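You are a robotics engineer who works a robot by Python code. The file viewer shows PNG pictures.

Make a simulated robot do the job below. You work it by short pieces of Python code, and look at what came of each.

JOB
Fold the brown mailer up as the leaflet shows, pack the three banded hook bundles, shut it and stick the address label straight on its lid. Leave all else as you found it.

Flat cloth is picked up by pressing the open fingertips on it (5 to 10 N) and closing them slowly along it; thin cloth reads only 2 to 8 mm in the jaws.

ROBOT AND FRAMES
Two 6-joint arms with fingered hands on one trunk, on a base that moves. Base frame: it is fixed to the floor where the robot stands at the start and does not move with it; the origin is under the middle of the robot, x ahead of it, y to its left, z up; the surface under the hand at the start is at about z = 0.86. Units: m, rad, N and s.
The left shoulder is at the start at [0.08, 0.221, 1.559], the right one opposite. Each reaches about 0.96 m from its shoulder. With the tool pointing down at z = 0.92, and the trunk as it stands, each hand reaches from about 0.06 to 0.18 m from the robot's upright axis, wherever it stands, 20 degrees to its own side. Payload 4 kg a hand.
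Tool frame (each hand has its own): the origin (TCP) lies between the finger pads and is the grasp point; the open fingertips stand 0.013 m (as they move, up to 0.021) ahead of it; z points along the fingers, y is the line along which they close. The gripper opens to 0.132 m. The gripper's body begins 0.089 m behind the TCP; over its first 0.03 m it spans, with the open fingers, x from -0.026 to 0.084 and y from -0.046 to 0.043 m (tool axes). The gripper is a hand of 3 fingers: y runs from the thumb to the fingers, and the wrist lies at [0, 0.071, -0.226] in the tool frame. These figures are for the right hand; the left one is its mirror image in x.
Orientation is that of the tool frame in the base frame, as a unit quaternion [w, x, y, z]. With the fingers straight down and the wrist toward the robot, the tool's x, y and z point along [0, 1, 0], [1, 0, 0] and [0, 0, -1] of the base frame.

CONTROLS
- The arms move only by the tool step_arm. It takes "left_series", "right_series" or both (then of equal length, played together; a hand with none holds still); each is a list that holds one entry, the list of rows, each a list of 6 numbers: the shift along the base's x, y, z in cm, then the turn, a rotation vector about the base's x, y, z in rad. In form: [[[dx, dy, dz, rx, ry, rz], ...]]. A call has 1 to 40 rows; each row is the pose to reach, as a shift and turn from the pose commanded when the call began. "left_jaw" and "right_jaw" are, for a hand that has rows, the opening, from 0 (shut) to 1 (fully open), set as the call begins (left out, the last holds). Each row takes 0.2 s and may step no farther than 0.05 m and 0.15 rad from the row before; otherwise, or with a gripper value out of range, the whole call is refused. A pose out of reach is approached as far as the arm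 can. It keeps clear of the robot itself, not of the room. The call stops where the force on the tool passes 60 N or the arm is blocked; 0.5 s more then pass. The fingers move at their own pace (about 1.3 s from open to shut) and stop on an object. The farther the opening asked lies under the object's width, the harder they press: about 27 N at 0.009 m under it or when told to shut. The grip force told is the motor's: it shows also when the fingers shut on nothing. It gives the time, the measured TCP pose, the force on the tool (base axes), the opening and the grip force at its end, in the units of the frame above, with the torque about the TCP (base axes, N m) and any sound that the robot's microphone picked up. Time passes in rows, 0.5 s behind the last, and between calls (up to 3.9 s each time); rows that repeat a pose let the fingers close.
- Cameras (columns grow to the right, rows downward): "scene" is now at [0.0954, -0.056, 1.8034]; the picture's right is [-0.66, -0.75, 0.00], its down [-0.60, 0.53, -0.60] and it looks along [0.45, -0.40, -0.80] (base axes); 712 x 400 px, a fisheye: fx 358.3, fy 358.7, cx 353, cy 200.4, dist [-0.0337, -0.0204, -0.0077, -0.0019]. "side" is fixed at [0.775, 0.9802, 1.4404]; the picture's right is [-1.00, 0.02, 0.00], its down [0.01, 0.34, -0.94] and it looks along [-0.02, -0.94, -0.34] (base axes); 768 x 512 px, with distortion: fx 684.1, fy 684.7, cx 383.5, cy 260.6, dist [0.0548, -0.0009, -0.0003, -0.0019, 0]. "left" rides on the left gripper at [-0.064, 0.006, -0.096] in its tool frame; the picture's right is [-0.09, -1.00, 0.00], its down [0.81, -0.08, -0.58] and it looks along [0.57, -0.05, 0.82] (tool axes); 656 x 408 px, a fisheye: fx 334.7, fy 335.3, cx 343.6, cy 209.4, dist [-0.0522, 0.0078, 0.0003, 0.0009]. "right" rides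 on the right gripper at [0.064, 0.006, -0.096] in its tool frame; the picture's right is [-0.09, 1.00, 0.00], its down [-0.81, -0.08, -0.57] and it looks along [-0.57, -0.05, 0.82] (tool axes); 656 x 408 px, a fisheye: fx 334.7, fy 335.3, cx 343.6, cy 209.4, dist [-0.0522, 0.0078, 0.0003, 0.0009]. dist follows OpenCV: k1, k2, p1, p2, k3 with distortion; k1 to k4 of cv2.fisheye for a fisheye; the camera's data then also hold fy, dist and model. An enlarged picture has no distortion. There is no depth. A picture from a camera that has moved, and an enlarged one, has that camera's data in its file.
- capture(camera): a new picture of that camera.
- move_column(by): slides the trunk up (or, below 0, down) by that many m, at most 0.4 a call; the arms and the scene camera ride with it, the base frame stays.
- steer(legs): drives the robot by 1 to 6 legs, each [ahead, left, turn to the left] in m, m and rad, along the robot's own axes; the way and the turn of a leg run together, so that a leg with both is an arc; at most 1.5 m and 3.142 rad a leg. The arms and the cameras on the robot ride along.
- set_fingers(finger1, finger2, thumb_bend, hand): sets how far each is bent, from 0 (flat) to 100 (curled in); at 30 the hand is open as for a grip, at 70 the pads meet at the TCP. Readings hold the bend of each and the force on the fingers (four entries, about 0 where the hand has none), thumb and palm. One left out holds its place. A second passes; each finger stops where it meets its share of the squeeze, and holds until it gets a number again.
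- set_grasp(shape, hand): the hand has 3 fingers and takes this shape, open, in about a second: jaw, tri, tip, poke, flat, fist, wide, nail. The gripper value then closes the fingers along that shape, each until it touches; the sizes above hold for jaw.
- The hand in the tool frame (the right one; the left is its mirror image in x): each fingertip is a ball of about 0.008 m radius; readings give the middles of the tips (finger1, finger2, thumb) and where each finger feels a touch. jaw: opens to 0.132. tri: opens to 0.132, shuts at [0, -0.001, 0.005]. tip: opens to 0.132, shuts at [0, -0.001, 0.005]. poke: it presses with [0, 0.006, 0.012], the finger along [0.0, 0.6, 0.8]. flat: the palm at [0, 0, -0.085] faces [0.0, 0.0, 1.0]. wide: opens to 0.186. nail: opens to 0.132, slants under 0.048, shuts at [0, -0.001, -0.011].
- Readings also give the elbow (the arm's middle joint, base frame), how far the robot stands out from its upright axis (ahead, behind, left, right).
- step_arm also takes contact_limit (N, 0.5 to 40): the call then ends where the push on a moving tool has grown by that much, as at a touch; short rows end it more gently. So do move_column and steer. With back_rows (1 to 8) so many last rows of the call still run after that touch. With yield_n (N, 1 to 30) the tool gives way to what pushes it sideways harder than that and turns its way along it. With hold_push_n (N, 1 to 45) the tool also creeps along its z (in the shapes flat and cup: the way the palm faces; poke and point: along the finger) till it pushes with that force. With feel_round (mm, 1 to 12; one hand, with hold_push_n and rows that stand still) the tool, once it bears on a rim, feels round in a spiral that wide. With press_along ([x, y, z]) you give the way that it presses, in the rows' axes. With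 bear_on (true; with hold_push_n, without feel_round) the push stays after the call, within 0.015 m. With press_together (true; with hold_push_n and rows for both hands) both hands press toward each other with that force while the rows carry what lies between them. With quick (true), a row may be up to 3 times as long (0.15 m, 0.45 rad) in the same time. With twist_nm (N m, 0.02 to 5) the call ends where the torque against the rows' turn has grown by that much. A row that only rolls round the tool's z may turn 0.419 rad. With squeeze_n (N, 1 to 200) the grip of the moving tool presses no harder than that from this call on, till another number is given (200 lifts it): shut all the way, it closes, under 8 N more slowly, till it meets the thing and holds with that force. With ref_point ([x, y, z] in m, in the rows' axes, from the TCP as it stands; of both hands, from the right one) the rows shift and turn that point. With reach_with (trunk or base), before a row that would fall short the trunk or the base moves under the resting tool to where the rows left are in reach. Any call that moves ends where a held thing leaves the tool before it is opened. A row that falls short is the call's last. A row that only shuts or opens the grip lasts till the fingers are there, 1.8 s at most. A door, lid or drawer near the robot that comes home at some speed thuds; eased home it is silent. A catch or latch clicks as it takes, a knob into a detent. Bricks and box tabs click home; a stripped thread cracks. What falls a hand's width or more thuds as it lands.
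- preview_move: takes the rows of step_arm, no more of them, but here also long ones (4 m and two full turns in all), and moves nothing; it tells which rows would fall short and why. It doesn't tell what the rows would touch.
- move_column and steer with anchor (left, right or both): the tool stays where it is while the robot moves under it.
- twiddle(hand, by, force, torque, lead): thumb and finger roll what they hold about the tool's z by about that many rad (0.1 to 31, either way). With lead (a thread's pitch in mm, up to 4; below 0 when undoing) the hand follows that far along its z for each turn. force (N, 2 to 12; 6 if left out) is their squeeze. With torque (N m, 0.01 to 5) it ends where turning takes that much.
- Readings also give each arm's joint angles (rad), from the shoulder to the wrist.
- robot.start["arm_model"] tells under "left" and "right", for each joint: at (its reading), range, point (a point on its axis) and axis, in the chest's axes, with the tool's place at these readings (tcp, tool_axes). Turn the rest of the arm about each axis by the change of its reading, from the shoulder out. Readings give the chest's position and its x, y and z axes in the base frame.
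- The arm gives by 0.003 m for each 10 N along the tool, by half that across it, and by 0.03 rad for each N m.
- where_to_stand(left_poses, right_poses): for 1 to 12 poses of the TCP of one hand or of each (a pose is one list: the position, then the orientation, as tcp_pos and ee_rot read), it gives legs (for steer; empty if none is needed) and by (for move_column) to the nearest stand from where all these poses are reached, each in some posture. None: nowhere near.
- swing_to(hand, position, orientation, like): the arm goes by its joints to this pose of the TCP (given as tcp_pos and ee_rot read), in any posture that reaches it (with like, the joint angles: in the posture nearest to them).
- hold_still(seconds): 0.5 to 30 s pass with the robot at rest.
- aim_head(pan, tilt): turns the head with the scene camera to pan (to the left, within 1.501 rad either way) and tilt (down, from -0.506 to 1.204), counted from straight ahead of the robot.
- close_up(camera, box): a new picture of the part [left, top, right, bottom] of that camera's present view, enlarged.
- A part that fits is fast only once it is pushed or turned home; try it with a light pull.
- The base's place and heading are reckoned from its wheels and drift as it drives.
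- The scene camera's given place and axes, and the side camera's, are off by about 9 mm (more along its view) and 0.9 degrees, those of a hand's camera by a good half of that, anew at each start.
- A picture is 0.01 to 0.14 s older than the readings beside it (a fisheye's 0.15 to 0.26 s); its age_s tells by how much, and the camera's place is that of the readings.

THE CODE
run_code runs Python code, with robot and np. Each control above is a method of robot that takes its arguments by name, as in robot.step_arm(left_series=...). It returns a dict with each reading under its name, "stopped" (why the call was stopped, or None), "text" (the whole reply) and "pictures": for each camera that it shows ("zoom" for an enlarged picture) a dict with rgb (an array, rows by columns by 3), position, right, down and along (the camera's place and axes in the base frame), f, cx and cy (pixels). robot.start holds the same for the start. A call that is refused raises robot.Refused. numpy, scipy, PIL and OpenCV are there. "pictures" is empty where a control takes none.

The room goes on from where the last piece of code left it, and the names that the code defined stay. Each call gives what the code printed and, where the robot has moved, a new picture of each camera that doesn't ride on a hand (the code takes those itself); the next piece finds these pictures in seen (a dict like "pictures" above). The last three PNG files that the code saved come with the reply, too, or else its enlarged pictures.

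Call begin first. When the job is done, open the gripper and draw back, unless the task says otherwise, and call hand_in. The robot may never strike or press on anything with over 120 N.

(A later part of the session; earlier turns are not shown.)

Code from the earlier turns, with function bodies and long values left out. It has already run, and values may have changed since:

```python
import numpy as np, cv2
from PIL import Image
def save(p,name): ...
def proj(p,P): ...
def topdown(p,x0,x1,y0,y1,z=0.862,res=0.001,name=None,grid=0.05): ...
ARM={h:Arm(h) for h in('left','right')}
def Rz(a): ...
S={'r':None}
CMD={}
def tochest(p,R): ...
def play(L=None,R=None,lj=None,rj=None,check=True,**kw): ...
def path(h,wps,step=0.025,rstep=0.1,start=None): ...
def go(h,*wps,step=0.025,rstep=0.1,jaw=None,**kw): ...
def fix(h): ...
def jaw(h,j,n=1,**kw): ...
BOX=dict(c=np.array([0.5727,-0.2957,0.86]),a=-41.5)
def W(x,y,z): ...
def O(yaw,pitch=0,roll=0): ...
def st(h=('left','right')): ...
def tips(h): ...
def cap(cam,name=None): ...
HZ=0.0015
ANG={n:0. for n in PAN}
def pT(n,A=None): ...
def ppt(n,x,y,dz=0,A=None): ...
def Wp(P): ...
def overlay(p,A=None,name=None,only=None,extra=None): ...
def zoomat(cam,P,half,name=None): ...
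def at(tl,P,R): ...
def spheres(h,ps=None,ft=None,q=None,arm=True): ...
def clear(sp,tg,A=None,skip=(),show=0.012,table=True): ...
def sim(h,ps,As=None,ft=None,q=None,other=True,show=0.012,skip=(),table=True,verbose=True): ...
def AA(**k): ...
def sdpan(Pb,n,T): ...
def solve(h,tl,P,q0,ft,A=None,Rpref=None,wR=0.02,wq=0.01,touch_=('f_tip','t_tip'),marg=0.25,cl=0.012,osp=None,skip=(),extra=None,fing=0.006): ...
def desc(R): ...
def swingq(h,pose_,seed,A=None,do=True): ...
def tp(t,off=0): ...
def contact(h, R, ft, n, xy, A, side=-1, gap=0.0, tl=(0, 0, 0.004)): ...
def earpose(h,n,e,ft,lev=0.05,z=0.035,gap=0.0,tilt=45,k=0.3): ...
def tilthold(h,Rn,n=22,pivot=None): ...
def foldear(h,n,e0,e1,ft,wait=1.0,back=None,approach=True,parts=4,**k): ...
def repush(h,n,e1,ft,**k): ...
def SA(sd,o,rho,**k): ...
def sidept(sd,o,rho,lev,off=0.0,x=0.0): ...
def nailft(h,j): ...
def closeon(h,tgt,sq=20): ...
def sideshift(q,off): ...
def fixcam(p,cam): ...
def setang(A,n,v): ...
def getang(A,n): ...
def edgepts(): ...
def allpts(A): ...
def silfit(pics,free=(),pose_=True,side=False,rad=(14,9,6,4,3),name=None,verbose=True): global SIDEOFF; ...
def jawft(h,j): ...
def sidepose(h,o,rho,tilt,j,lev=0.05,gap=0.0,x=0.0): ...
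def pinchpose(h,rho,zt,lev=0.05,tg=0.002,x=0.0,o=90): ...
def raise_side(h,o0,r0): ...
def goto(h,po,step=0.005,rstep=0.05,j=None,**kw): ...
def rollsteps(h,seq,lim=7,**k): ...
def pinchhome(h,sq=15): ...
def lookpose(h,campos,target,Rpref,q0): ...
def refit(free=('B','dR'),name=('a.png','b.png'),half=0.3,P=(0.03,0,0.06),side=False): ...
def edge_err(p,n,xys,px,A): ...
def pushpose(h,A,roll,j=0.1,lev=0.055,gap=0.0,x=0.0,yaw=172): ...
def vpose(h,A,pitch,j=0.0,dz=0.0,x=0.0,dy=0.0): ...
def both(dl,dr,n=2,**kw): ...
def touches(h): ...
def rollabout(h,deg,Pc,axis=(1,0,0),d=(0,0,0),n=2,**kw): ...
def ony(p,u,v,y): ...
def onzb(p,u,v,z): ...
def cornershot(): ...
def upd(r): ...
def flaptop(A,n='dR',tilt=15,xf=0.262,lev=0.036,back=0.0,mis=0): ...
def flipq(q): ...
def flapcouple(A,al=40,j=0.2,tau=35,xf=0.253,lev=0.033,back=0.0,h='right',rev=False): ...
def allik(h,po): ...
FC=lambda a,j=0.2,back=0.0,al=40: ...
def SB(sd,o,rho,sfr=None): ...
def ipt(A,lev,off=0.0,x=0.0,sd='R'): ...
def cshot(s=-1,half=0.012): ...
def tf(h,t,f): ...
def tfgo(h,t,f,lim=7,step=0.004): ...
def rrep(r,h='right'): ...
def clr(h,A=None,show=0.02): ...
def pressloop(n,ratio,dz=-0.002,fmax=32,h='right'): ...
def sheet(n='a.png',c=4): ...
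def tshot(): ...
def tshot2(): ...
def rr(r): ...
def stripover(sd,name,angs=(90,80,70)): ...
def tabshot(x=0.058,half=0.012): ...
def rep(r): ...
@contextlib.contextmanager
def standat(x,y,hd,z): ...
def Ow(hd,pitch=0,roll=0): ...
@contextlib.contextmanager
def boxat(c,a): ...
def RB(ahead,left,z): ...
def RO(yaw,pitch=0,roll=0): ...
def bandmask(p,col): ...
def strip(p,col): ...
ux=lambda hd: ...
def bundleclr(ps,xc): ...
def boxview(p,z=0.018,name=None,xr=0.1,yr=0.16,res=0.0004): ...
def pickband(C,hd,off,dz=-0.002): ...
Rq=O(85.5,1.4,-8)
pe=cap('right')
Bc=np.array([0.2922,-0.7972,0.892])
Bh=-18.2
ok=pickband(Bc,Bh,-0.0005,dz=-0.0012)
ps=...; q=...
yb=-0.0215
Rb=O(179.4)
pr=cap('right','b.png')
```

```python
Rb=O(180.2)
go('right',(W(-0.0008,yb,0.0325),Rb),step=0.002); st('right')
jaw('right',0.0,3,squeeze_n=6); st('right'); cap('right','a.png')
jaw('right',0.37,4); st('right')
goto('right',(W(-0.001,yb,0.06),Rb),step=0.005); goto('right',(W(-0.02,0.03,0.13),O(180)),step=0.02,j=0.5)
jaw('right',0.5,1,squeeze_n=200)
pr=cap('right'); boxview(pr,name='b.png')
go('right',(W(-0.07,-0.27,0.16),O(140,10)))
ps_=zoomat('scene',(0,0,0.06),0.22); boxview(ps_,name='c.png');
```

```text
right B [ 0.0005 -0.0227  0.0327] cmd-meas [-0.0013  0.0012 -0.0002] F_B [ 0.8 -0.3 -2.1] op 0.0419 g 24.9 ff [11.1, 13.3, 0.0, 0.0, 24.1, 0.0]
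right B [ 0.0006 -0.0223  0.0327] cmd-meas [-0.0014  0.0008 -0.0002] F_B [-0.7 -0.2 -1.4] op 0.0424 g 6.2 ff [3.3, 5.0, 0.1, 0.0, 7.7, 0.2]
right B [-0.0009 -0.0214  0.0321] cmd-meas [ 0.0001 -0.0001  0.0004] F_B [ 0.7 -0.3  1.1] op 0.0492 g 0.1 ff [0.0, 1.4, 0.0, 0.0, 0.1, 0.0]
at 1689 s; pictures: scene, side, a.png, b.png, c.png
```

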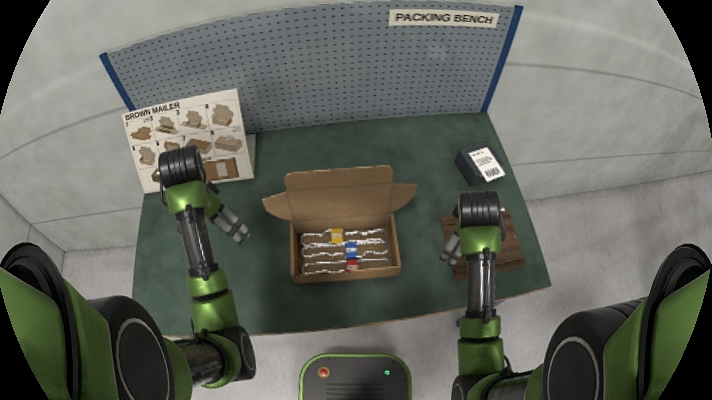

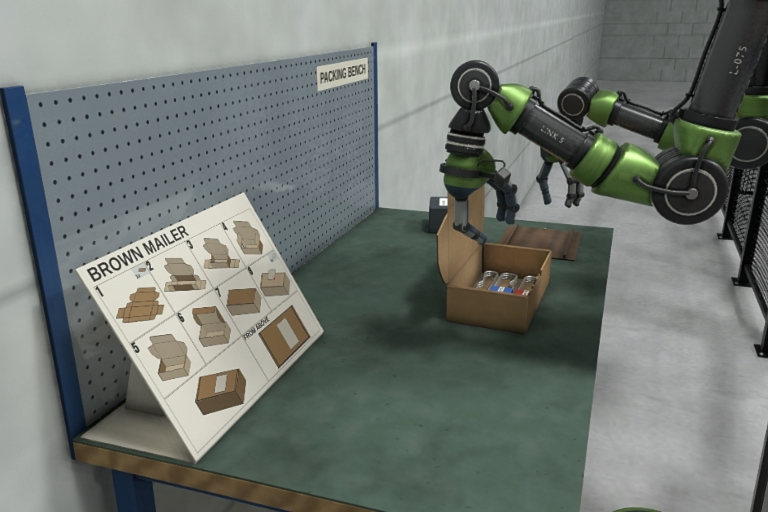

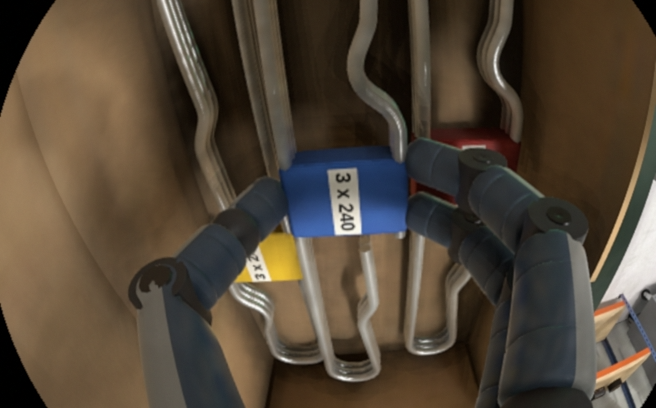

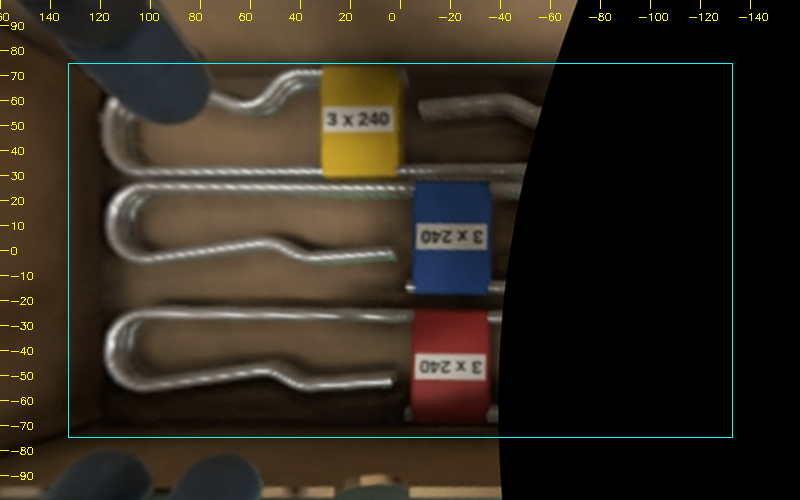

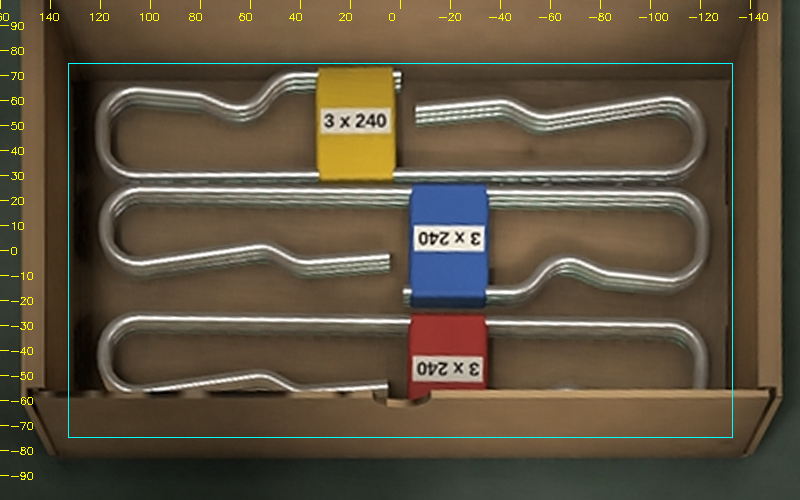

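```python
from scipy.optimize import brentq
def pframe(n,A):
    T=pT(n,A); M=T[:3,:3]
    if n in('dR','dL'):
        s=-1 if n=='dR' else 1; o0=(T@np.array([0.1515,s*0.1293,HZ,1]))[:3]; return o0,M@[1,0,0],M@[0,s,0],M@[0,0,1]
    o0=(T@np.array([0.3005,0,HZ,1]))[:3]; return o0,M@[0,-1,0],M@[1,0,0],M@[0,0,1]
def couple(h,n,A,tau,lag,j,r_out,hp,outer,gap=0.0,back=0.0):
    o0,c,o,nn=pframe(n,A); t,l=np.radians(tau),np.radians(lag)
    z=-np.cos(t)*c-np.sin(t)*(o*np.cos(l)-nn*np.sin(l)); b=-(nn-z*(nn@z)); b/=np.linalg.norm(b); u=np.cross(b,z); u*=np.sign(u@(o*np.sin(t)*0+o*np.cos(t)+(-c)*np.sin(t)*0+1e-9*o)) if abs(u@o)>1e-6 else 1
    ft=jawft(h,j); sg=1 if outer=='f' else -1
    def RR(a): y=sg*(np.cos(a)*u+np.sin(a)*b); return np.stack([np.cross(y,z),y,z],1)
    def sep(a):
        d=(ft@RR(a).T)@nn
        return (d[2]-d[:2].max()) if outer=='f' else (d[:2].min()-d[2])
    a=brentq(lambda a:sep(a)-0.019-gap,0,np.pi/2); R=RR(a); P=ft@R.T; d=P@nn
    io=2 if outer=='t' else int(np.argmax(d[:2])); ii=2 if outer=='f' else int(np.argmin(d[:2]))
    p=o0+c*hp+o*r_out-nn*(0.0095+gap/2)-P[io]-z*back
    inner=p+P[ii]-o0
    return (Wp(p[None])[0],Rz(BOX['a'])@R),(inner@o,inner@c)
def evalc(h,n,par,als,seed=None,verbose=False):
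    tau,lag0,lag1,j,r_out,hp,outer=par; q=seed; out=[]
    for a in als:
        A=AA(**{n:a}); po,inn=couple(h,n,A,tau,lag0+(lag1-lag0)*a/100,j,r_out,hp,outer)
        if q is None:
            so=[s for s in allik(h,po) if s[4]<0]
            if not so: break
            q=max(so,key=ARM[h].margin)
        q,e=ARM[h].ik(*tochest(*po),q)
        if e>1.5e-3: break
        sp,tg=spheres(h,po,jawft(h,j),q); c_=clear(sp,tg,A,show=0.02)
        own=min([v for k,v in c_.items() if k[0]==n and 'tip' not in k[1]]+[20]); oth=min([v for k,v in c_.items() if k[0]!=n]+[20])
        out.append((a,own,oth,round(ARM[h].margin(q),2),round(inn[0]*1000),round(inn[1]*1000)))
        if verbose: print(out[-1],q)
        if own<1 or oth<2: break
    return out
import itertools,time
t0=time.time(); als=list(range(0,111,10))
for h,n in(('right','dR'),('left','dL')):
    res=[]
    for tau,lag1,j,outer in itertools.product((25,35,45,55),(0,15,30),(0.15,0.2),'tf'):
        par=(tau,0,lag1,j,0.056,0.095,outer)
        try: o=evalc(h,n,par,als)
        except ValueError: continue
        g=[x for x in o if x[1]>=1 and x[2]>=2]
        if g: res.append((g[-1][0],par,min(x[3] for x in g),g[0][4:],g[-1][4:],o[-1]))
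    for r_ in sorted(res,key=lambda r:-r[0])[:10]: print(h,r_)
print(time.time()-t0)
```

```text
right (110, (45, 0, 15, 0.15, 0.056, 0.095, 't'), np.float64(0.11), (31, 118), (34, 120), (110, 6, 19, np.float64(0.11), 34, 120))
right (110, (45, 0, 15, 0.2, 0.056, 0.095, 't'), np.float64(0.09), (26, 123), (29, 125), (110, 7, 14, np.float64(0.09), 29, 125))
right (110, (45, 0, 30, 0.15, 0.056, 0.095, 't'), np.float64(0.2), (31, 118), (35, 121), (110, 5, 20, np.float64(0.2), 35, 121))
right (110, (45, 0, 30, 0.2, 0.056, 0.095, 't'), np.float64(0.17), (26, 123), (30, 126), (110, 5, 15, np.float64(0.17), 30, 126))
right (110, (55, 0, 0, 0.15, 0.056, 0.095, 't'), np.float64(0.09), (36, 122), (36, 122), (110, 6, 20, np.float64(0.09), 36, 122))
right (110, (55, 0, 0, 0.2, 0.056, 0.095, 't'), np.float64(0.1), (32, 128), (32, 128), (110, 5, 17, np.float64(0.1), 32, 128))
right (110, (55, 0, 15, 0.15, 0.056, 0.095, 't'), np.float64(0.28), (36, 122), (39, 124), (110, 9, 20, np.float64(0.28), 39, 124))
right (110, (55, 0, 15, 0.2, 0.056, 0.095, 't'), np.float64(0.28), (32, 128), (35, 130), (110, 8, 20, np.float64(0.28), 35, 130))
right (110, (55, 0, 30, 0.15, 0.056, 0.095, 't'), np.float64(0.44), (36, 122), (41, 125), (110, 8, 20, np.float64(0.44), 41, 125))
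right (110, (55, 0, 30, 0.2, 0.056, 0.095, 't'), np.float64(0.4), (32, 128), (37, 131), (110, 10, 20, np.float64(0.4), 37, 131))
left (110, (45, 0, 15, 0.15, 0.056, 0.095, 't'), np.float64(0.07), (31, 118), (34, 120), (110, 6, 19, np.float64(0.07), 34, 120))
left (110, (45, 0, 15, 0.2, 0.056, 0.095, 't'), np.float64(0.07), (26, 123), (29, 125), (110, 7, 14, np.float64(0.07), 29, 125))
left (110, (45, 0, 30, 0.15, 0.056, 0.095, 't'), np.float64(0.18), (31, 118), (35, 121), (110, 5, 20, np.float64(0.18), 35, 121))
left (110, (45, 0, 30, 0.2, 0.056, 0.095, 't'), np.float64(0.16), (26, 123), (30, 126), (110, 5, 15, np.float64(0.16), 30, 126))
left (110, (55, 0, 0, 0.15, 0.056, 0.095, 't'), np.float64(0.04), (36, 122), (36, 122), (110, 6, 20, np.float64(0.04), 36, 122))
left (110, (55, 0, 0, 0.2, 0.056, 0.095, 't'), np.float64(0.06), (32, 128), (32, 128), (110, 5, 17, np.float64(0.06), 32, 128))
left (110, (55, 0, 15, 0.15, 0.056, 0.095, 't'), np.float64(0.24), (36, 122), (39, 124), (110, 9, 20, np.float64(0.24), 39, 124))
left (110, (55, 0, 15, 0.2, 0.056, 0.095, 't'), np.float64(0.25), (32, 128), (35, 130), (110, 8, 20, np.float64(0.25), 35, 130))
left (110, (55, 0, 30, 0.15, 0.056, 0.095, 't'), np.float64(0.42), (36, 122), (41, 125), (110, 8, 20, np.float64(0.42), 41, 125))
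left (110, (55, 0, 30, 0.2, 0.056, 0.095, 't'), np.float64(0.4), (32, 128), (37, 131), (110, 10, 20, np.float64(0.4), 37, 131))
21.559563159942627
at 1689 s; pictures: none, as the robot has not moved
```

```python
als=list(range(0,136,15))
for par in [(45,0,30,0.2,0.056,0.085,'t'),(45,0,40,0.2,0.056,0.085,'t'),(40,0,40,0.2,0.056,0.085,'t'),(45,10,40,0.17,0.056,0.085,'t')]:
    print(par); evalc('right','dR',par,als,verbose=True)
refit(free=('B','lid','dR','dL'),name=(None,None))
gl=lambda z,p,x=-0.025,y=0.1374: at(np.array([0,-0.0005,0.0045]),(x,y,z),O(-90,p))
ps=path('left',[at(np.array([0,0,0.0045]),(-0.03,0.17,0.17),O(-105,25)),gl(0.115,18),gl(0.05,14)]); sim('left',ps,ft=jawft('left',0.4),show=0.03)
```

```text
(45, 0, 30, 0.2, 0.056, 0.085, 't')
(0, 5, 19, np.float64(0.59), 26, 113) [ 0.0848  0.2124  1.5552  0.2664 -1.4164 -2.2678]
(15, 6, 19, np.float64(0.57), 27, 114) [ 0.0651  0.1287  1.6742  0.1666 -1.438  -2.0206]
(30, 6, 20, np.float64(0.54), 28, 114) [ 0.028   0.0543  1.7739  0.069  -1.4711 -1.7625]
(45, 5, 20, np.float64(0.49), 28, 115) [-0.0276 -0.0074  1.8526 -0.0213 -1.5172 -1.4915]
(60, 4, 20, np.float64(0.43), 29, 115) [-0.1002 -0.0521  1.9082 -0.0981 -1.5768 -1.2078]
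(75, 4, 20, np.float64(0.36), 29, 116) [-0.1849 -0.0761  1.9393 -0.155  -1.6472 -0.9142]
(90, 3, 20, np.float64(0.29), 29, 116) [-0.2735 -0.0772  1.9454 -0.1874 -1.7218 -0.6153]
(105, 2, 17, np.float64(0.22), 30, 116) [-0.3565 -0.0565  1.9274 -0.1946 -1.7906 -0.3163]
(120, 2, 11, np.float64(0.16), 30, 116) [-0.4266 -0.0172  1.8878 -0.1807 -1.8438 -0.0219]
(135, 1, 3, np.float64(0.13), 30, 116) [-0.4798  0.0356  1.8297 -0.1527 -1.8744  0.2639]
(45, 0, 40, 0.2, 0.056, 0.085, 't')
(0, 5, 19, np.float64(0.59), 26, 113) [ 0.0848  0.2124  1.5552  0.2664 -1.4164 -2.2678]
(15, 6, 20, np.float64(0.56), 27, 114) [ 0.0669  0.1402  1.6613  0.1722 -1.452  -2.0328]
(30, 5, 20, np.float64(0.51), 28, 115) [ 0.0358  0.0757  1.7514  0.0867 -1.4975 -1.7919]
(45, 4, 20, np.float64(0.46), 29, 115) [-0.0091  0.0214  1.8242  0.0135 -1.552  -1.5426]
(60, 3, 20, np.float64(0.39), 29, 116) [-0.0667 -0.0201  1.8784 -0.043  -1.6135 -1.2834]
(75, 2, 20, np.float64(0.33), 29, 116) [-0.1335 -0.0461  1.913  -0.0789 -1.6783 -1.0142]
(90, 2, 20, np.float64(0.27), 30, 116) [-0.2041 -0.0553  1.9279 -0.0916 -1.7401 -0.7365]
(105, 0, 16, np.float64(0.22), 29, 116) [-0.2721 -0.0483  1.9241 -0.0814 -1.791  -0.4533]
(40, 0, 40, 0.2, 0.056, 0.085, 't')
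(0, 5, 17, np.float64(0.58), 24, 110) [ 0.0438  0.2079  1.5874  0.1713 -1.4262 -2.2466]
(15, 6, 17, np.float64(0.53), 25, 111) [ 0.0219  0.1466  1.6789  0.0736 -1.4788 -2.0056]
(30, 5, 18, np.float64(0.46), 25, 112) [-0.0113  0.0937  1.7549 -0.0098 -1.5445 -1.7611]
(45, 4, 18, np.float64(0.39), 26, 113) [-0.0551  0.0512  1.8144 -0.0744 -1.6201 -1.5109]
(60, 3, 18, np.float64(0.31), 26, 113) [-0.1074  0.0211  1.8565 -0.1158 -1.7011 -1.2528]
(75, 2, 18, np.float64(0.23), 26, 113) [-0.1648  0.0046  1.8809 -0.1308 -1.7809 -0.9853]
(90, 1, 16, np.float64(0.16), 26, 113) [-0.2227  0.0019  1.8882 -0.1181 -1.8512 -0.7078]
(105, 0, 12, np.float64(0.1), 26, 113) [-0.2765  0.0118  1.88   -0.0802 -1.903  -0.4221]
(45, 10, 40, 0.17, 0.056, 0.085, 't')
(0, 6, 20, np.float64(0.54), 31, 112) [ 0.0893  0.2842  1.4565  0.3048 -1.4665 -2.3991]
(15, 5, 20, np.float64(0.52), 31, 112) [ 0.0806  0.1946  1.589   0.2193 -1.4845 -2.1636]
(30, 5, 20, np.float64(0.5), 32, 113) [ 0.0558  0.1129  1.7025  0.1336 -1.5103 -1.9179]
(45, 4, 20, np.float64(0.46), 32, 113) [ 0.0131  0.0422  1.7953  0.0517 -1.5451 -1.659 ]
(60, 3, 20, np.float64(0.42), 33, 113) [-0.0476 -0.014   1.8658 -0.0213 -1.5901 -1.3852]
(75, 3, 20, np.float64(0.36), 33, 113) [-0.1232 -0.0515  1.9122 -0.0793 -1.6447 -1.0977]
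(90, 2, 20, np.float64(0.3), 33, 113) [-0.2073 -0.0675  1.9338 -0.117  -1.7052 -0.8001]
(105, 1, 20, np.float64(0.24), 33, 113) [-0.2912 -0.0614  1.931  -0.1319 -1.7638 -0.498 ]
(120, 0, 14, np.float64(0.2), 33, 113) [-0.3665 -0.0354  1.9059 -0.1255 -1.8112 -0.197 ]
fit {'B': 87.5, 'lid': 0.1, 'dR': -8.3, 'dL': 0.6} shift mm [-0.   0.1] turn 0.04 side [-0.  0. -0.] [(236, 0.3), (153, 0.25)]
{'c': array([ 0.5064, -0.3525,  0.8598]), 'a': np.float64(-22.88150884558356)}
left n 10 margin 0.07 other (263, 'wj', 'wj', 7) | F/f_mid:30@9 eFL/f_tip:25@9 eFL/t_tip:24@8 iL/f_mid:26@9 iL/f_tip:21@8 iL/t_tip:27@8 oL/f_tip:28@8 oL/t_tip:21@8 sL/f_mid:28@9 sL/f_tip:23@8 sL/t_tip:23@7
at 1689 s; pictures: 1879_zoom.png, 1881_zoom.png
```

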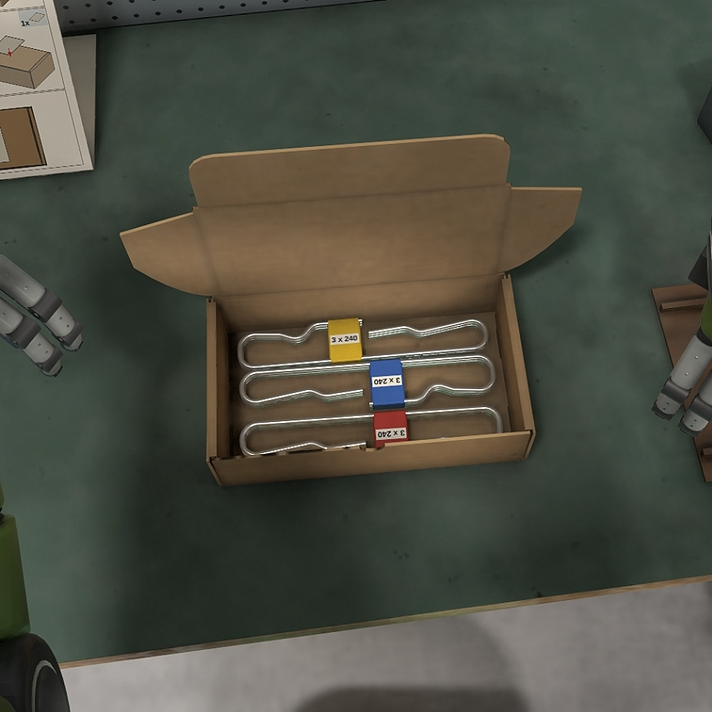

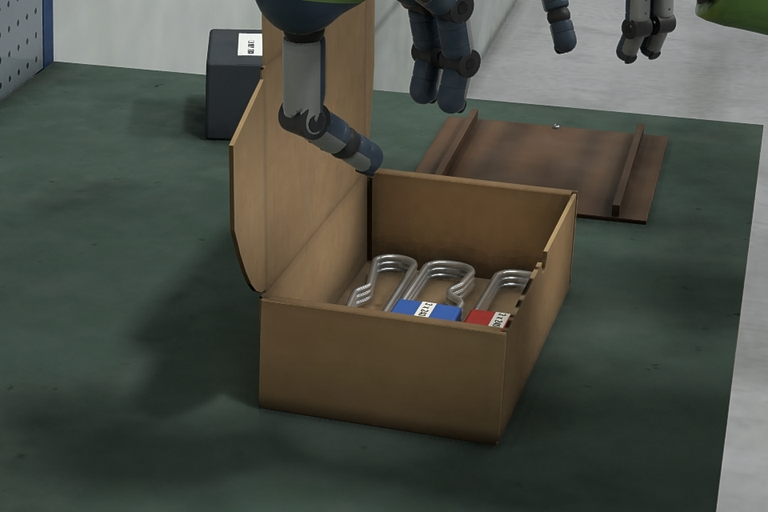

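```python
ps=path('left',[at(np.array([0,0,0.0045]),(-0.03,0.17,0.17),O(-105,25)),gl(0.115,18)]); play(L=ps,lj=0.4); fix('left')
r=go('left',gl(0.05,14),step=0.008,contact_limit=4); st('left')
if not r['stopped']:
    jaw('left',0.0,3,squeeze_n=20); st('left'); print(tips('left'))
CP=lambda h,n,a,gap=0.0,back=0.0,j=0.2: couple(h,n,AA(**{n:a}),45,25*max(a,0)/100,j,0.056,0.088,'t',gap=gap,back=back)[0]
a0=ANG['dR']
ps=path('right',[CP('right','dR',a0,0.012,0.10),CP('right','dR',a0,0.012,0.05)]); q=sim('right',ps,ft=jawft('right',0.2),show=0.03)
ps2=path('right',[CP('right','dR',a0,0.012,0.0)],start=ps[-1],step=0.005); sim('right',ps2,ft=jawft('right',0.2),q=q,show=0.02)
if q is not None:
    play(R=ps,rj=0.2); fix('right'); pr=cap('right'); overlay(pr,name='a.png',only=('dR','lid','tuck'))
```

```text
left B [-0.0257  0.1356  0.054 ] cmd-meas [0.0007 0.0024 0.0005] F_B [-0.2  0.5 -1. ] op 0.0515 g 0.0 ff [0.0, 0.0, 0.1, 0.1, 0.0, 0.0]
left B [-0.0259  0.1374  0.0525] cmd-meas [0.0009 0.0007 0.002 ] F_B [-0.5  0.1 -1. ] op 0.0073 g 19.9 ff [8.5, 8.7, 0.1, 0.0, 17.3, 0.0]
[[-0.0378  0.1271  0.0493]
 [-0.014   0.1279  0.0494]
 [-0.0259  0.1478  0.0467]]
right n 10 margin 0.22 other (273, 'f_mid', 'wj', 9) | dR/f_tip:20@9 dR/t_tip:20@9
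right n 10 margin 0.24 other (245, 'f_mid', 'wj', 9) | dR/f_mid:15@7 dR/f_tip:6@4 dR/t_mid:12@9 dR/t_tip:6@5
at 1702 s; pictures: scene, side, a.png
```

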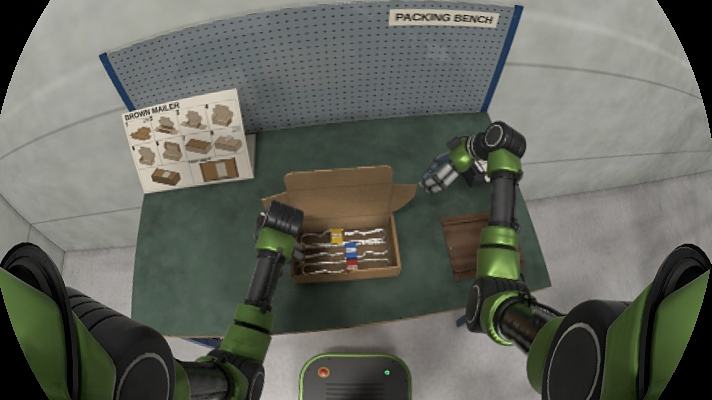

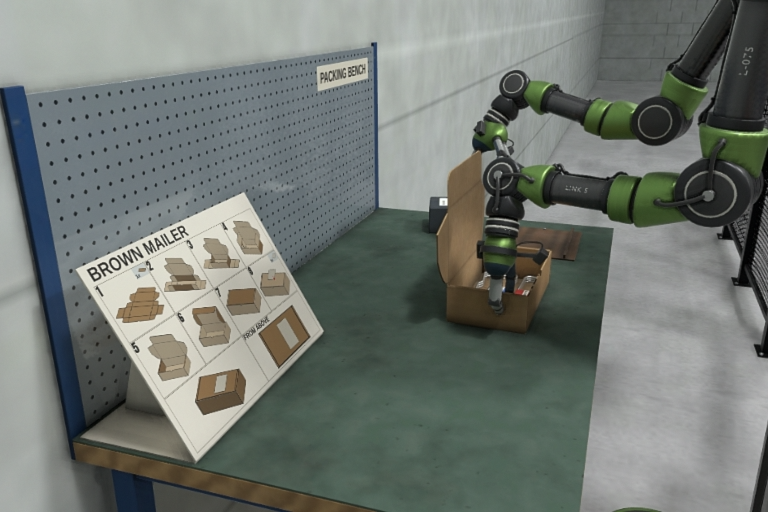

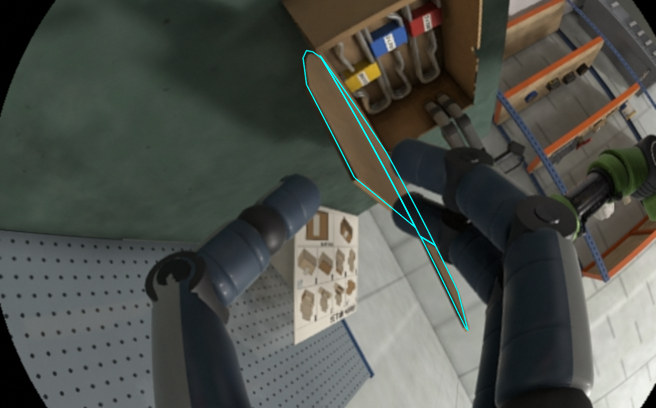

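```python
r=go('right',CP('right','dR',a0,0.012,0.0),step=0.005,contact_limit=3); st('right')
def turnflap(h,n,a_from,a_to,da=4):
    k=int(abs(a_to-a_from)/da)+1; ps=[CP(h,n,a) for a in np.linspace(a_from,a_to,k+1)[1:]]
    ps=path(h,ps,step=0.006,rstep=0.09); r=play(L=ps) if h=='left' else play(R=ps)
    if r['stopped'] and 'held thing left' in r['stopped']: goto(h,CP(h,n,a_to))
    ANG[n]=a_to; st(); print('torque B',Rz(-BOX['a'])@np.array(S['r'][h+'_ft_torque'])); return r
if not r['stopped']:
    go('right',CP('right','dR',a0),step=0.004,rstep=0.06); st('right')
    turnflap('right','dR',a0,25); pr=cap('right'); overlay(pr,name='a.png',only=('dR','lid','tuck'))
    turnflap('right','dR',25,60); pr=cap('right'); overlay(pr,name='b.png',only=('dR','lid','tuck'))
    ps_=zoomat('side',(0.03,0,0.12),0.22); overlay(ps_,name='c.png',only=('dR','lid','tuck','B'))
```

```text
right B [ 0.0868 -0.1781  0.1754] cmd-meas [ 0.001  -0.0019 -0.0003] F_B [ 1.   0.5 -0.7] op 0.0265 g 0.0 ff [0.0, 0.0, 0.0, 0.1, 0.1, 0.0]
right B [ 0.0876 -0.1745  0.1785] cmd-meas [-0.0015 -0.0019  0.0005] F_B [-0.7 -0.5  1. ] op 0.0266 g 0.2 ff [0.1, 0.5, 0.0, 0.0, 0.1, 0.0]
left B [-0.0259  0.1374  0.0529] cmd-meas [0.0009 0.0006 0.0016] F_B [-0.6 -0.1 -1.3] op 0.0068 g 20.3 ff [8.8, 9.3, 0.0, 0.0, 18.4, 0.0]
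right B [ 0.0594 -0.1688  0.1821] cmd-meas [ 0.0005 -0.0018 -0.0012] F_B [ 1.1 -1.4  0.4] op 0.0255 g 0.0 ff [0.0, 0.4, 0.0, 0.0, 1.7, 0.0]
torque B [-0.0354  0.0068  0.02  ]
left B [-0.026   0.1378  0.053 ] cmd-meas [0.001  0.0002 0.0015] F_B [-0.2  1.9 -1. ] op 0.0068 g 19.8 ff [8.6, 9.1, 0.0, 0.1, 19.4, 0.1]
right B [ 0.0402 -0.148   0.1825] cmd-meas [ 0.0001 -0.0021  0.0001] F_B [ 0.4 -1.9 -1.3] op 0.0268 g 0.1 ff [0.0, 0.1, 0.0, 0.1, 2.3, 0.0]
torque B [-0.0156  0.0369  0.04  ]
at 1711 s; pictures: scene, side, a.png, b.png, c.png
```

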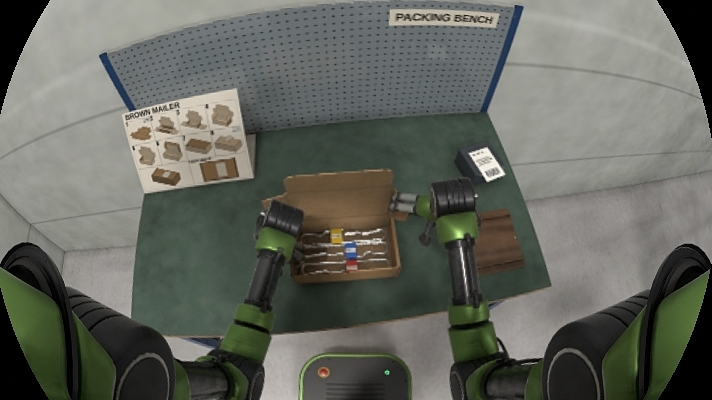

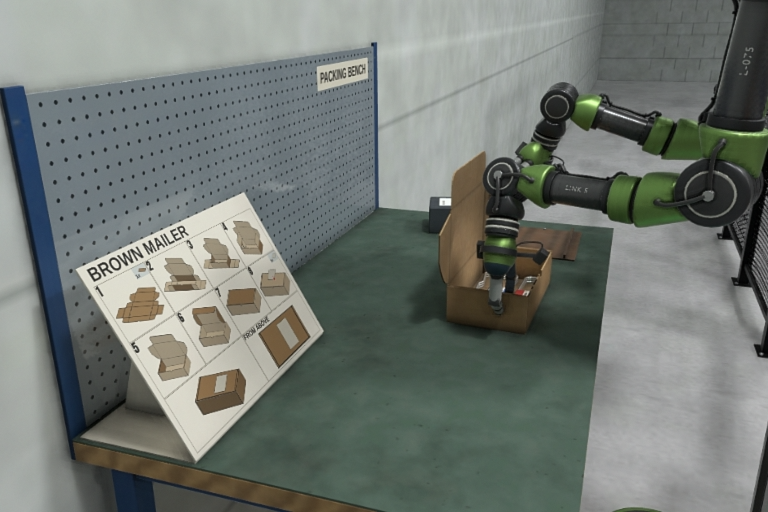

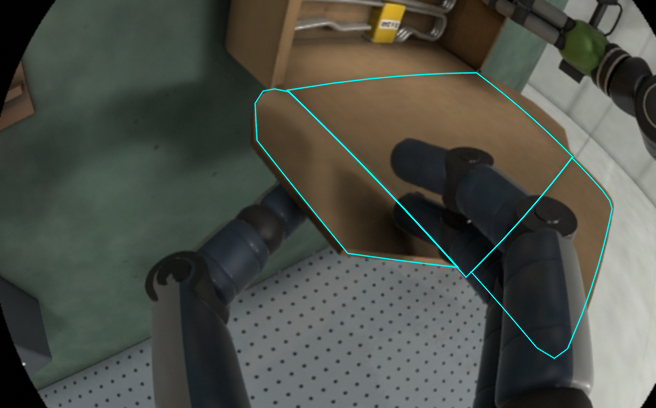

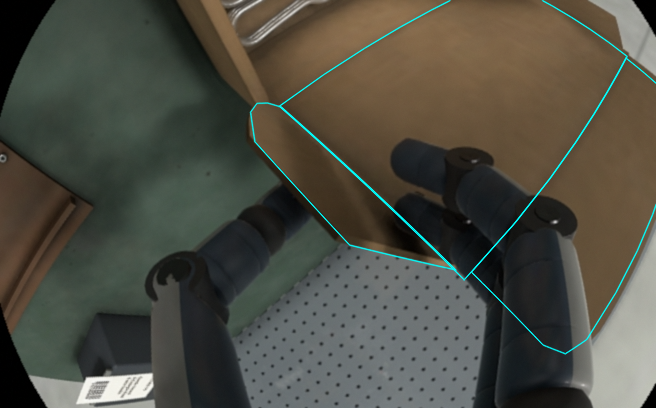

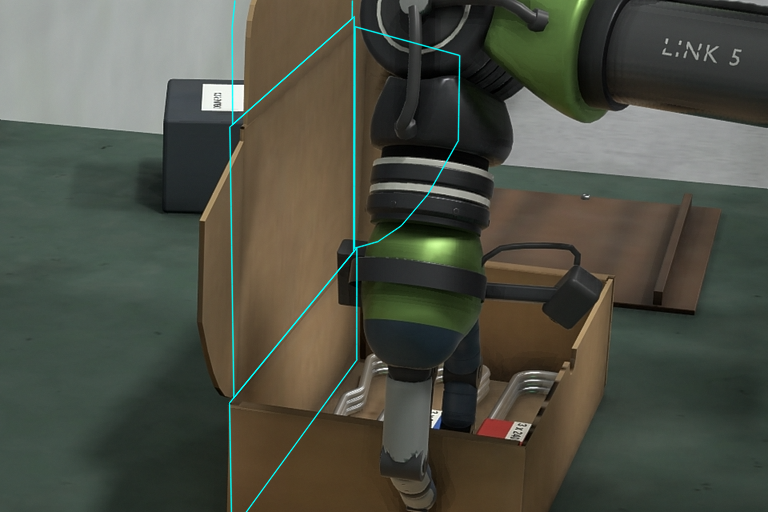

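```python
turnflap('right','dR',60,90); pr=cap('right'); overlay(pr,name='a.png',only=('dR','lid','tuck'))
turnflap('right','dR',90,120); pr=cap('right'); overlay(pr,name='b.png',only=('dR','lid','tuck'))
ps_=zoomat('scene',(0.04,-0.1,0.14),0.15); overlay(ps_,name='c.png',only=('dR','lid','tuck','B'))
# back to 85 and let it spring back
turnflap('right','dR',120,100)
```

```text
left B [-0.026   0.1378  0.053 ] cmd-meas [0.001  0.0002 0.0015] F_B [-0.6  1.6 -1.6] op 0.0068 g 20.2 ff [8.7, 9.2, 0.1, 0.0, 19.1, 0.1]
right B [ 0.0354 -0.1242  0.1815] cmd-meas [-0.0001 -0.0017  0.002 ] F_B [ 0.2 -0.7  0.9] op 0.0255 g 0.0 ff [0.0, 0.0, 0.0, 0.1, 1.9, 0.0]
torque B [-0.0131  0.0053 -0.01  ]
left B [-0.026   0.1378  0.053 ] cmd-meas [0.001  0.0002 0.0015] F_B [ 0.1  0.8 -1.5] op 0.0067 g 19.7 ff [8.6, 10.3, 0.1, 0.0, 19.7, 0.0]
right B [ 0.0439 -0.0995  0.1831] cmd-meas [-0.0009 -0.0026  0.0006] F_B [-0.1 -2.2  0. ] op 0.0269 g 0.0 ff [0.0, 0.0, 0.0, 0.0, 1.9, 0.0]
torque B [-0.0762  0.0004 -0.02  ]
left B [-0.026   0.1378  0.053 ] cmd-meas [0.001  0.0002 0.0015] F_B [-0.2  0.7 -1.1] op 0.0067 g 20.0 ff [8.7, 10.5, 0.0, 0.0, 19.5, 0.0]
right B [ 0.0379 -0.1163  0.1832] cmd-meas [-0.0014 -0.0012  0.0004] F_B [-0.3 -0.   0.6] op 0.0278 g 0.0 ff [0.0, 0.1, 0.0, 0.0, 0.5, 0.0]
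torque B [-0.0131  0.0053  0.01  ]
at 1718 s; pictures: scene, side, a.png, b.png, c.png
```

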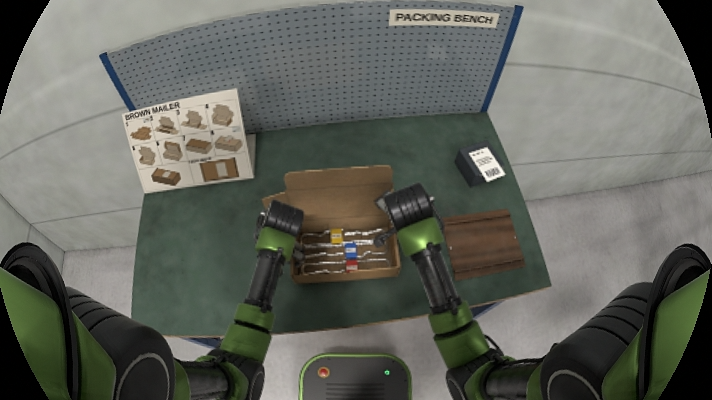

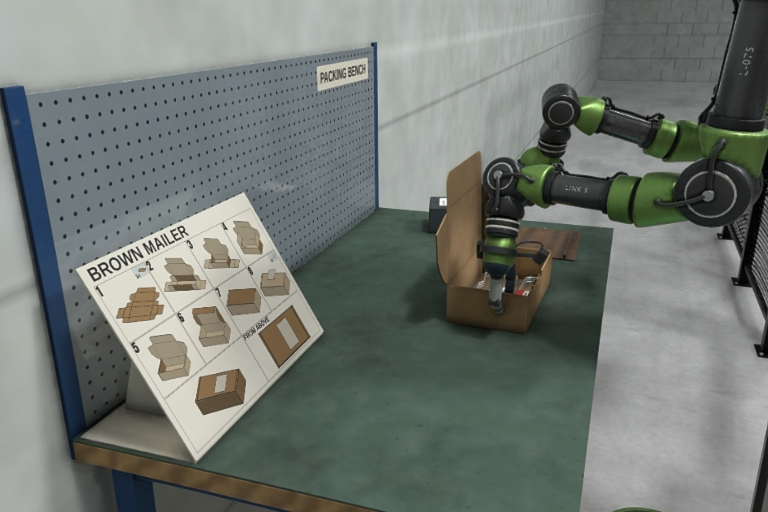

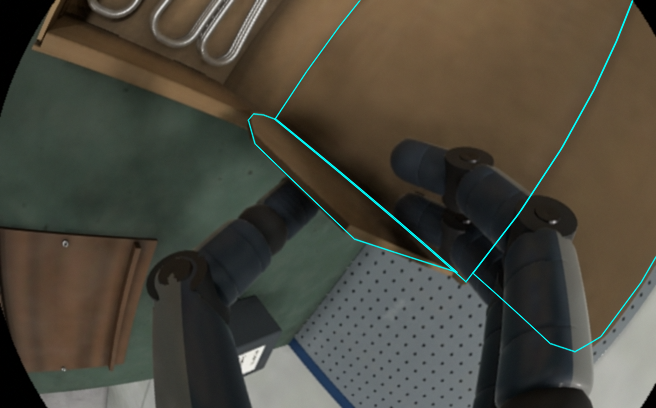

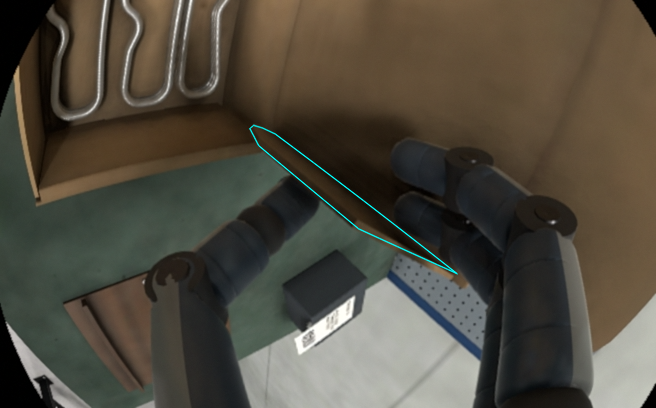

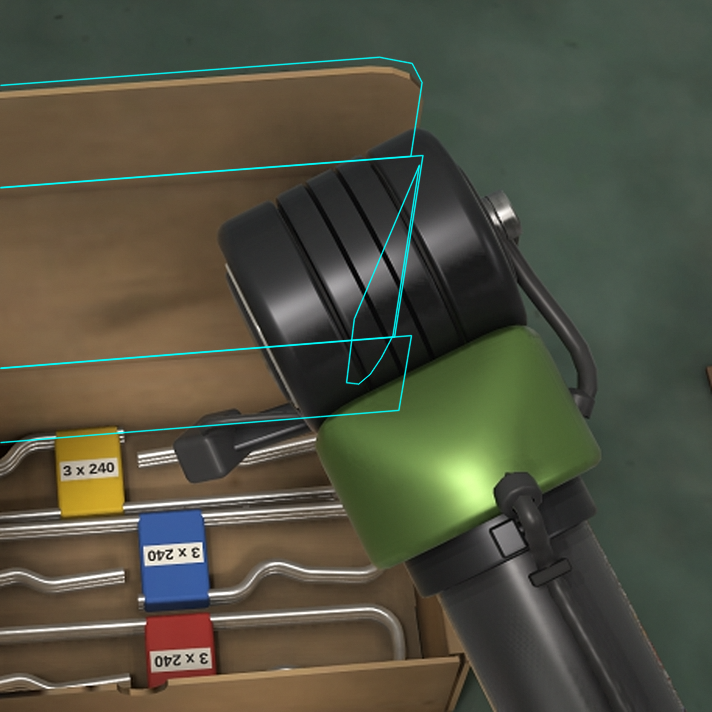

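```python
turnflap('right','dR',100,92)
goto('right',CP('right','dR',89,0.010,0.0)); st('right')
goto('right',CP('right','dR',89,0.010,0.06),step=0.01)
pr=cap('right'); ANG['dR']=90; overlay(pr,name='a.png',only=('dR','lid','tuck'))
ps=path('right',[(W(-0.05,-0.25,0.22),O(110,25))]); q=sim('right',ps,ft=jawft('right',0.2),show=0.03)
if q is not None: play(R=ps)
ps_=zoomat('scene',(0.04,-0.13,0.14),0.12); overlay(ps_,name='b.png',only=('dR','lid','tuck','B')); save(ps_,'c.png')
```

```text
left B [-0.026   0.1378  0.053 ] cmd-meas [0.001  0.0002 0.0015] F_B [-0.8  0.8 -1.2] op 0.0067 g 19.8 ff [8.7, 10.4, 0.0, 0.0, 19.5, 0.1]
right B [ 0.0346 -0.1232  0.1832] cmd-meas [ 0.0008 -0.0009  0.0003] F_B [-0.8 -1.5 -0.1] op 0.0242 g 0.0 ff [0.0, 0.1, 0.1, 0.0, 0.7, 0.1]
torque B [-0.0325  0.0514  0.    ]
right B [ 0.031  -0.1264  0.1811] cmd-meas [ 0.     -0.0015  0.0002] F_B [ 0.7 -0.8 -0.3] op 0.0266 g 0.0 ff [0.0, 0.0, 0.0, 0.0, 0.2, 0.1]
right n 11 margin 0.10 other (175, 'f_prox', 'wj', 0) |
at 1725 s; pictures: scene, side, a.png, b.png, c.png
```

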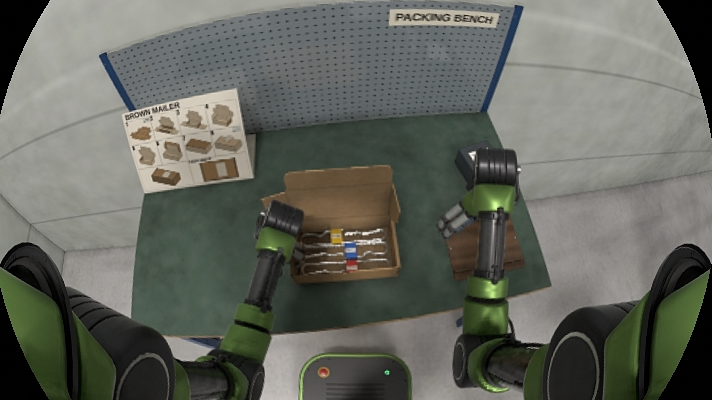

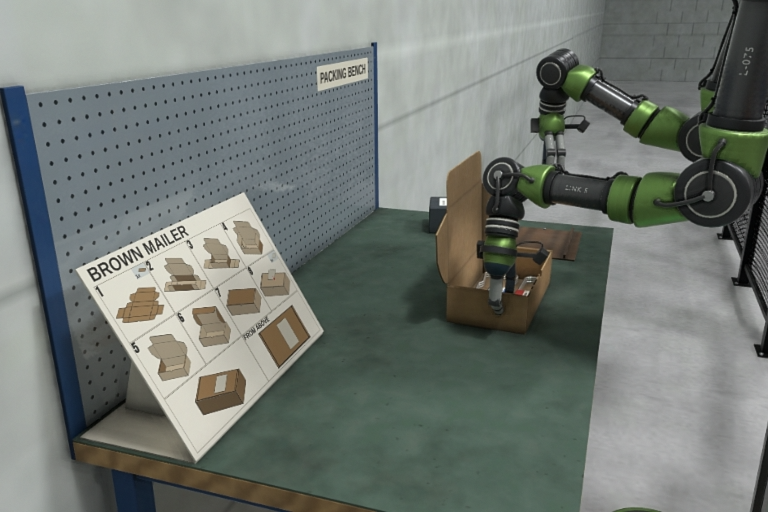

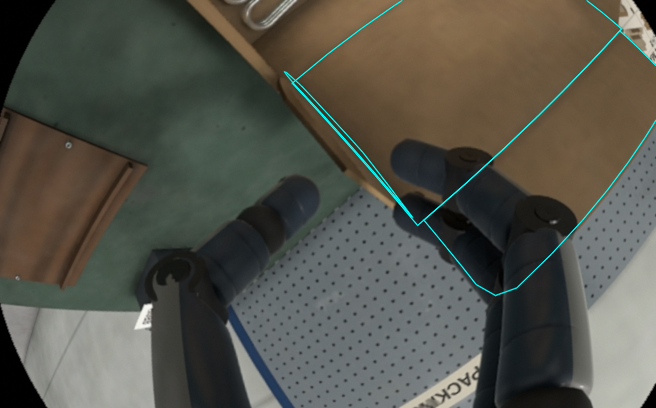

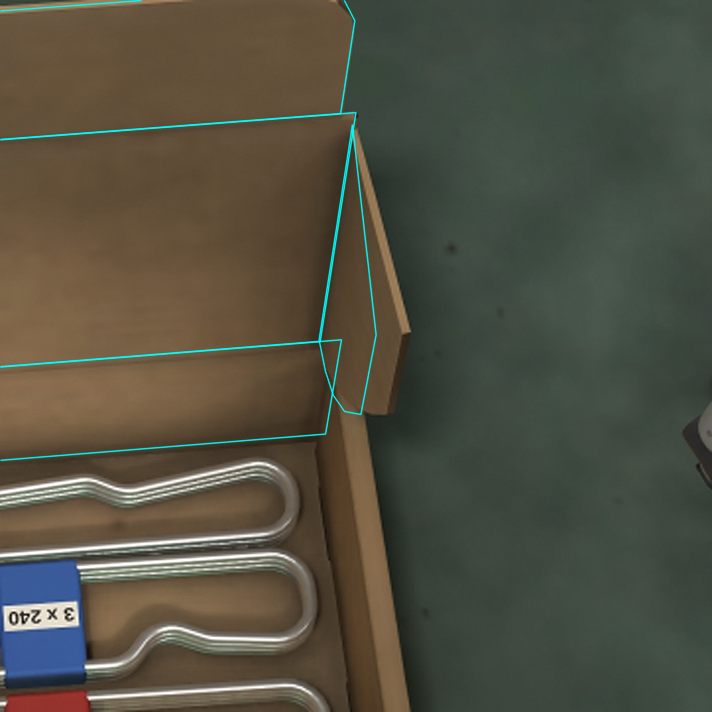

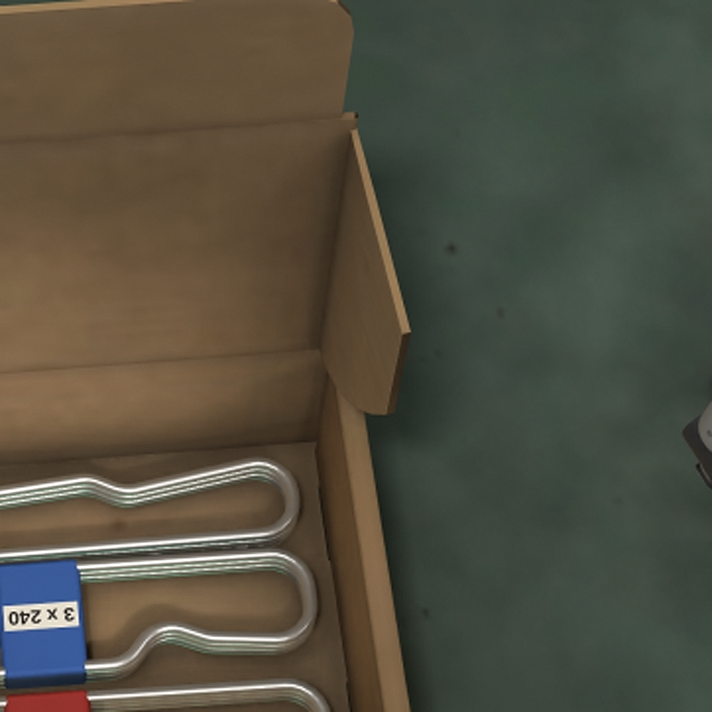

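```python
def flapangle(p,n,guess=85):
    # silhouette of the free edge in a rectified view: returns picture with candidate outlines
    im=np.asarray(p['rgb']).astype(np.uint8).copy()
    for a,col in((guess-5,(255,0,0)),(guess,(0,255,255)),(guess+5,(0,255,0))):
        A=AA(**{n:a}); s=-1 if n=='dR' else 1
        P=np.array([ppt(n,x,s*y,-0.0015,A) for x,y in((0.295,0.13),(0.272,0.196),(0.218,0.196))]); uv=proj(p,Wp(P))
        cv2.polylines(im,[np.round(uv*16).astype(np.int32)],False,col,1,cv2.LINE_AA,4)
    return im
ANG['dR']=81
ps=path('right',[CP('right','dR',81,0.012,0.07),CP('right','dR',81,0.012,0.05)]); q=sim('right',ps,ft=jawft('right',0.2),show=0.03)
play(R=ps); fix('right')
r=go('right',CP('right','dR',81,0.012,0.0),step=0.005,contact_limit=3)
if not r['stopped']:
    go('right',CP('right','dR',83),step=0.004,rstep=0.06)
    turnflap('right','dR',83,127); jaw('right',None,5); turnflap('right','dR',127,97)
    goto('right',CP('right','dR',90,0.010,0.0)); goto('right',CP('right','dR',90,0.010,0.06),step=0.01)
    ANG['dR']=88
    go('right',(W(-0.05,-0.25,0.22),O(110,25)))
    ps_=zoomat('scene',(0.04,-0.13,0.14),0.12); Image.fromarray(flapangle(ps_,'dR',88)).save('a.png')
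```

```text
right n 10 margin 0.12 other (176, 'f_prox', 'wj', 9) | dR/f_tip:21@9 dR/t_tip:27@9
left B [-0.0269  0.1381  0.0538] cmd-meas [ 0.0019 -0.0001  0.0007] F_B [-0.5  0.9 -1.7] op 0.0067 g 20.4 ff [8.7, 10.4, 0.1, 0.0, 19.7, 0.0]
right B [ 0.0453 -0.0944  0.1836] cmd-meas [ 0.0012 -0.003   0.0001] F_B [ 0.4 -2.3  0.1] op 0.0262 g 0.0 ff [0.1, 0.1, 0.1, 0.1, 1.7, 0.0]
torque B [-0.0461 -0.0194  0.02  ]
left B [-0.0269  0.1381  0.0538] cmd-meas [ 0.0019 -0.0001  0.0007] F_B [-0.9  0.4 -0.7] op 0.0067 g 20.5 ff [8.9, 10.4, 0.0, 0.0, 19.5, 0.0]
right B [ 0.0344 -0.12    0.1809] cmd-meas [0.0015 0.     0.0027] F_B [0.1 0.2 0.2] op 0.0269 g 0.1 ff [0.0, 0.0, 0.0, 0.1, 0.2, 0.0]
torque B [0.0145 0.017  0.    ]
at 1745 s; pictures: scene, side, a.png
```

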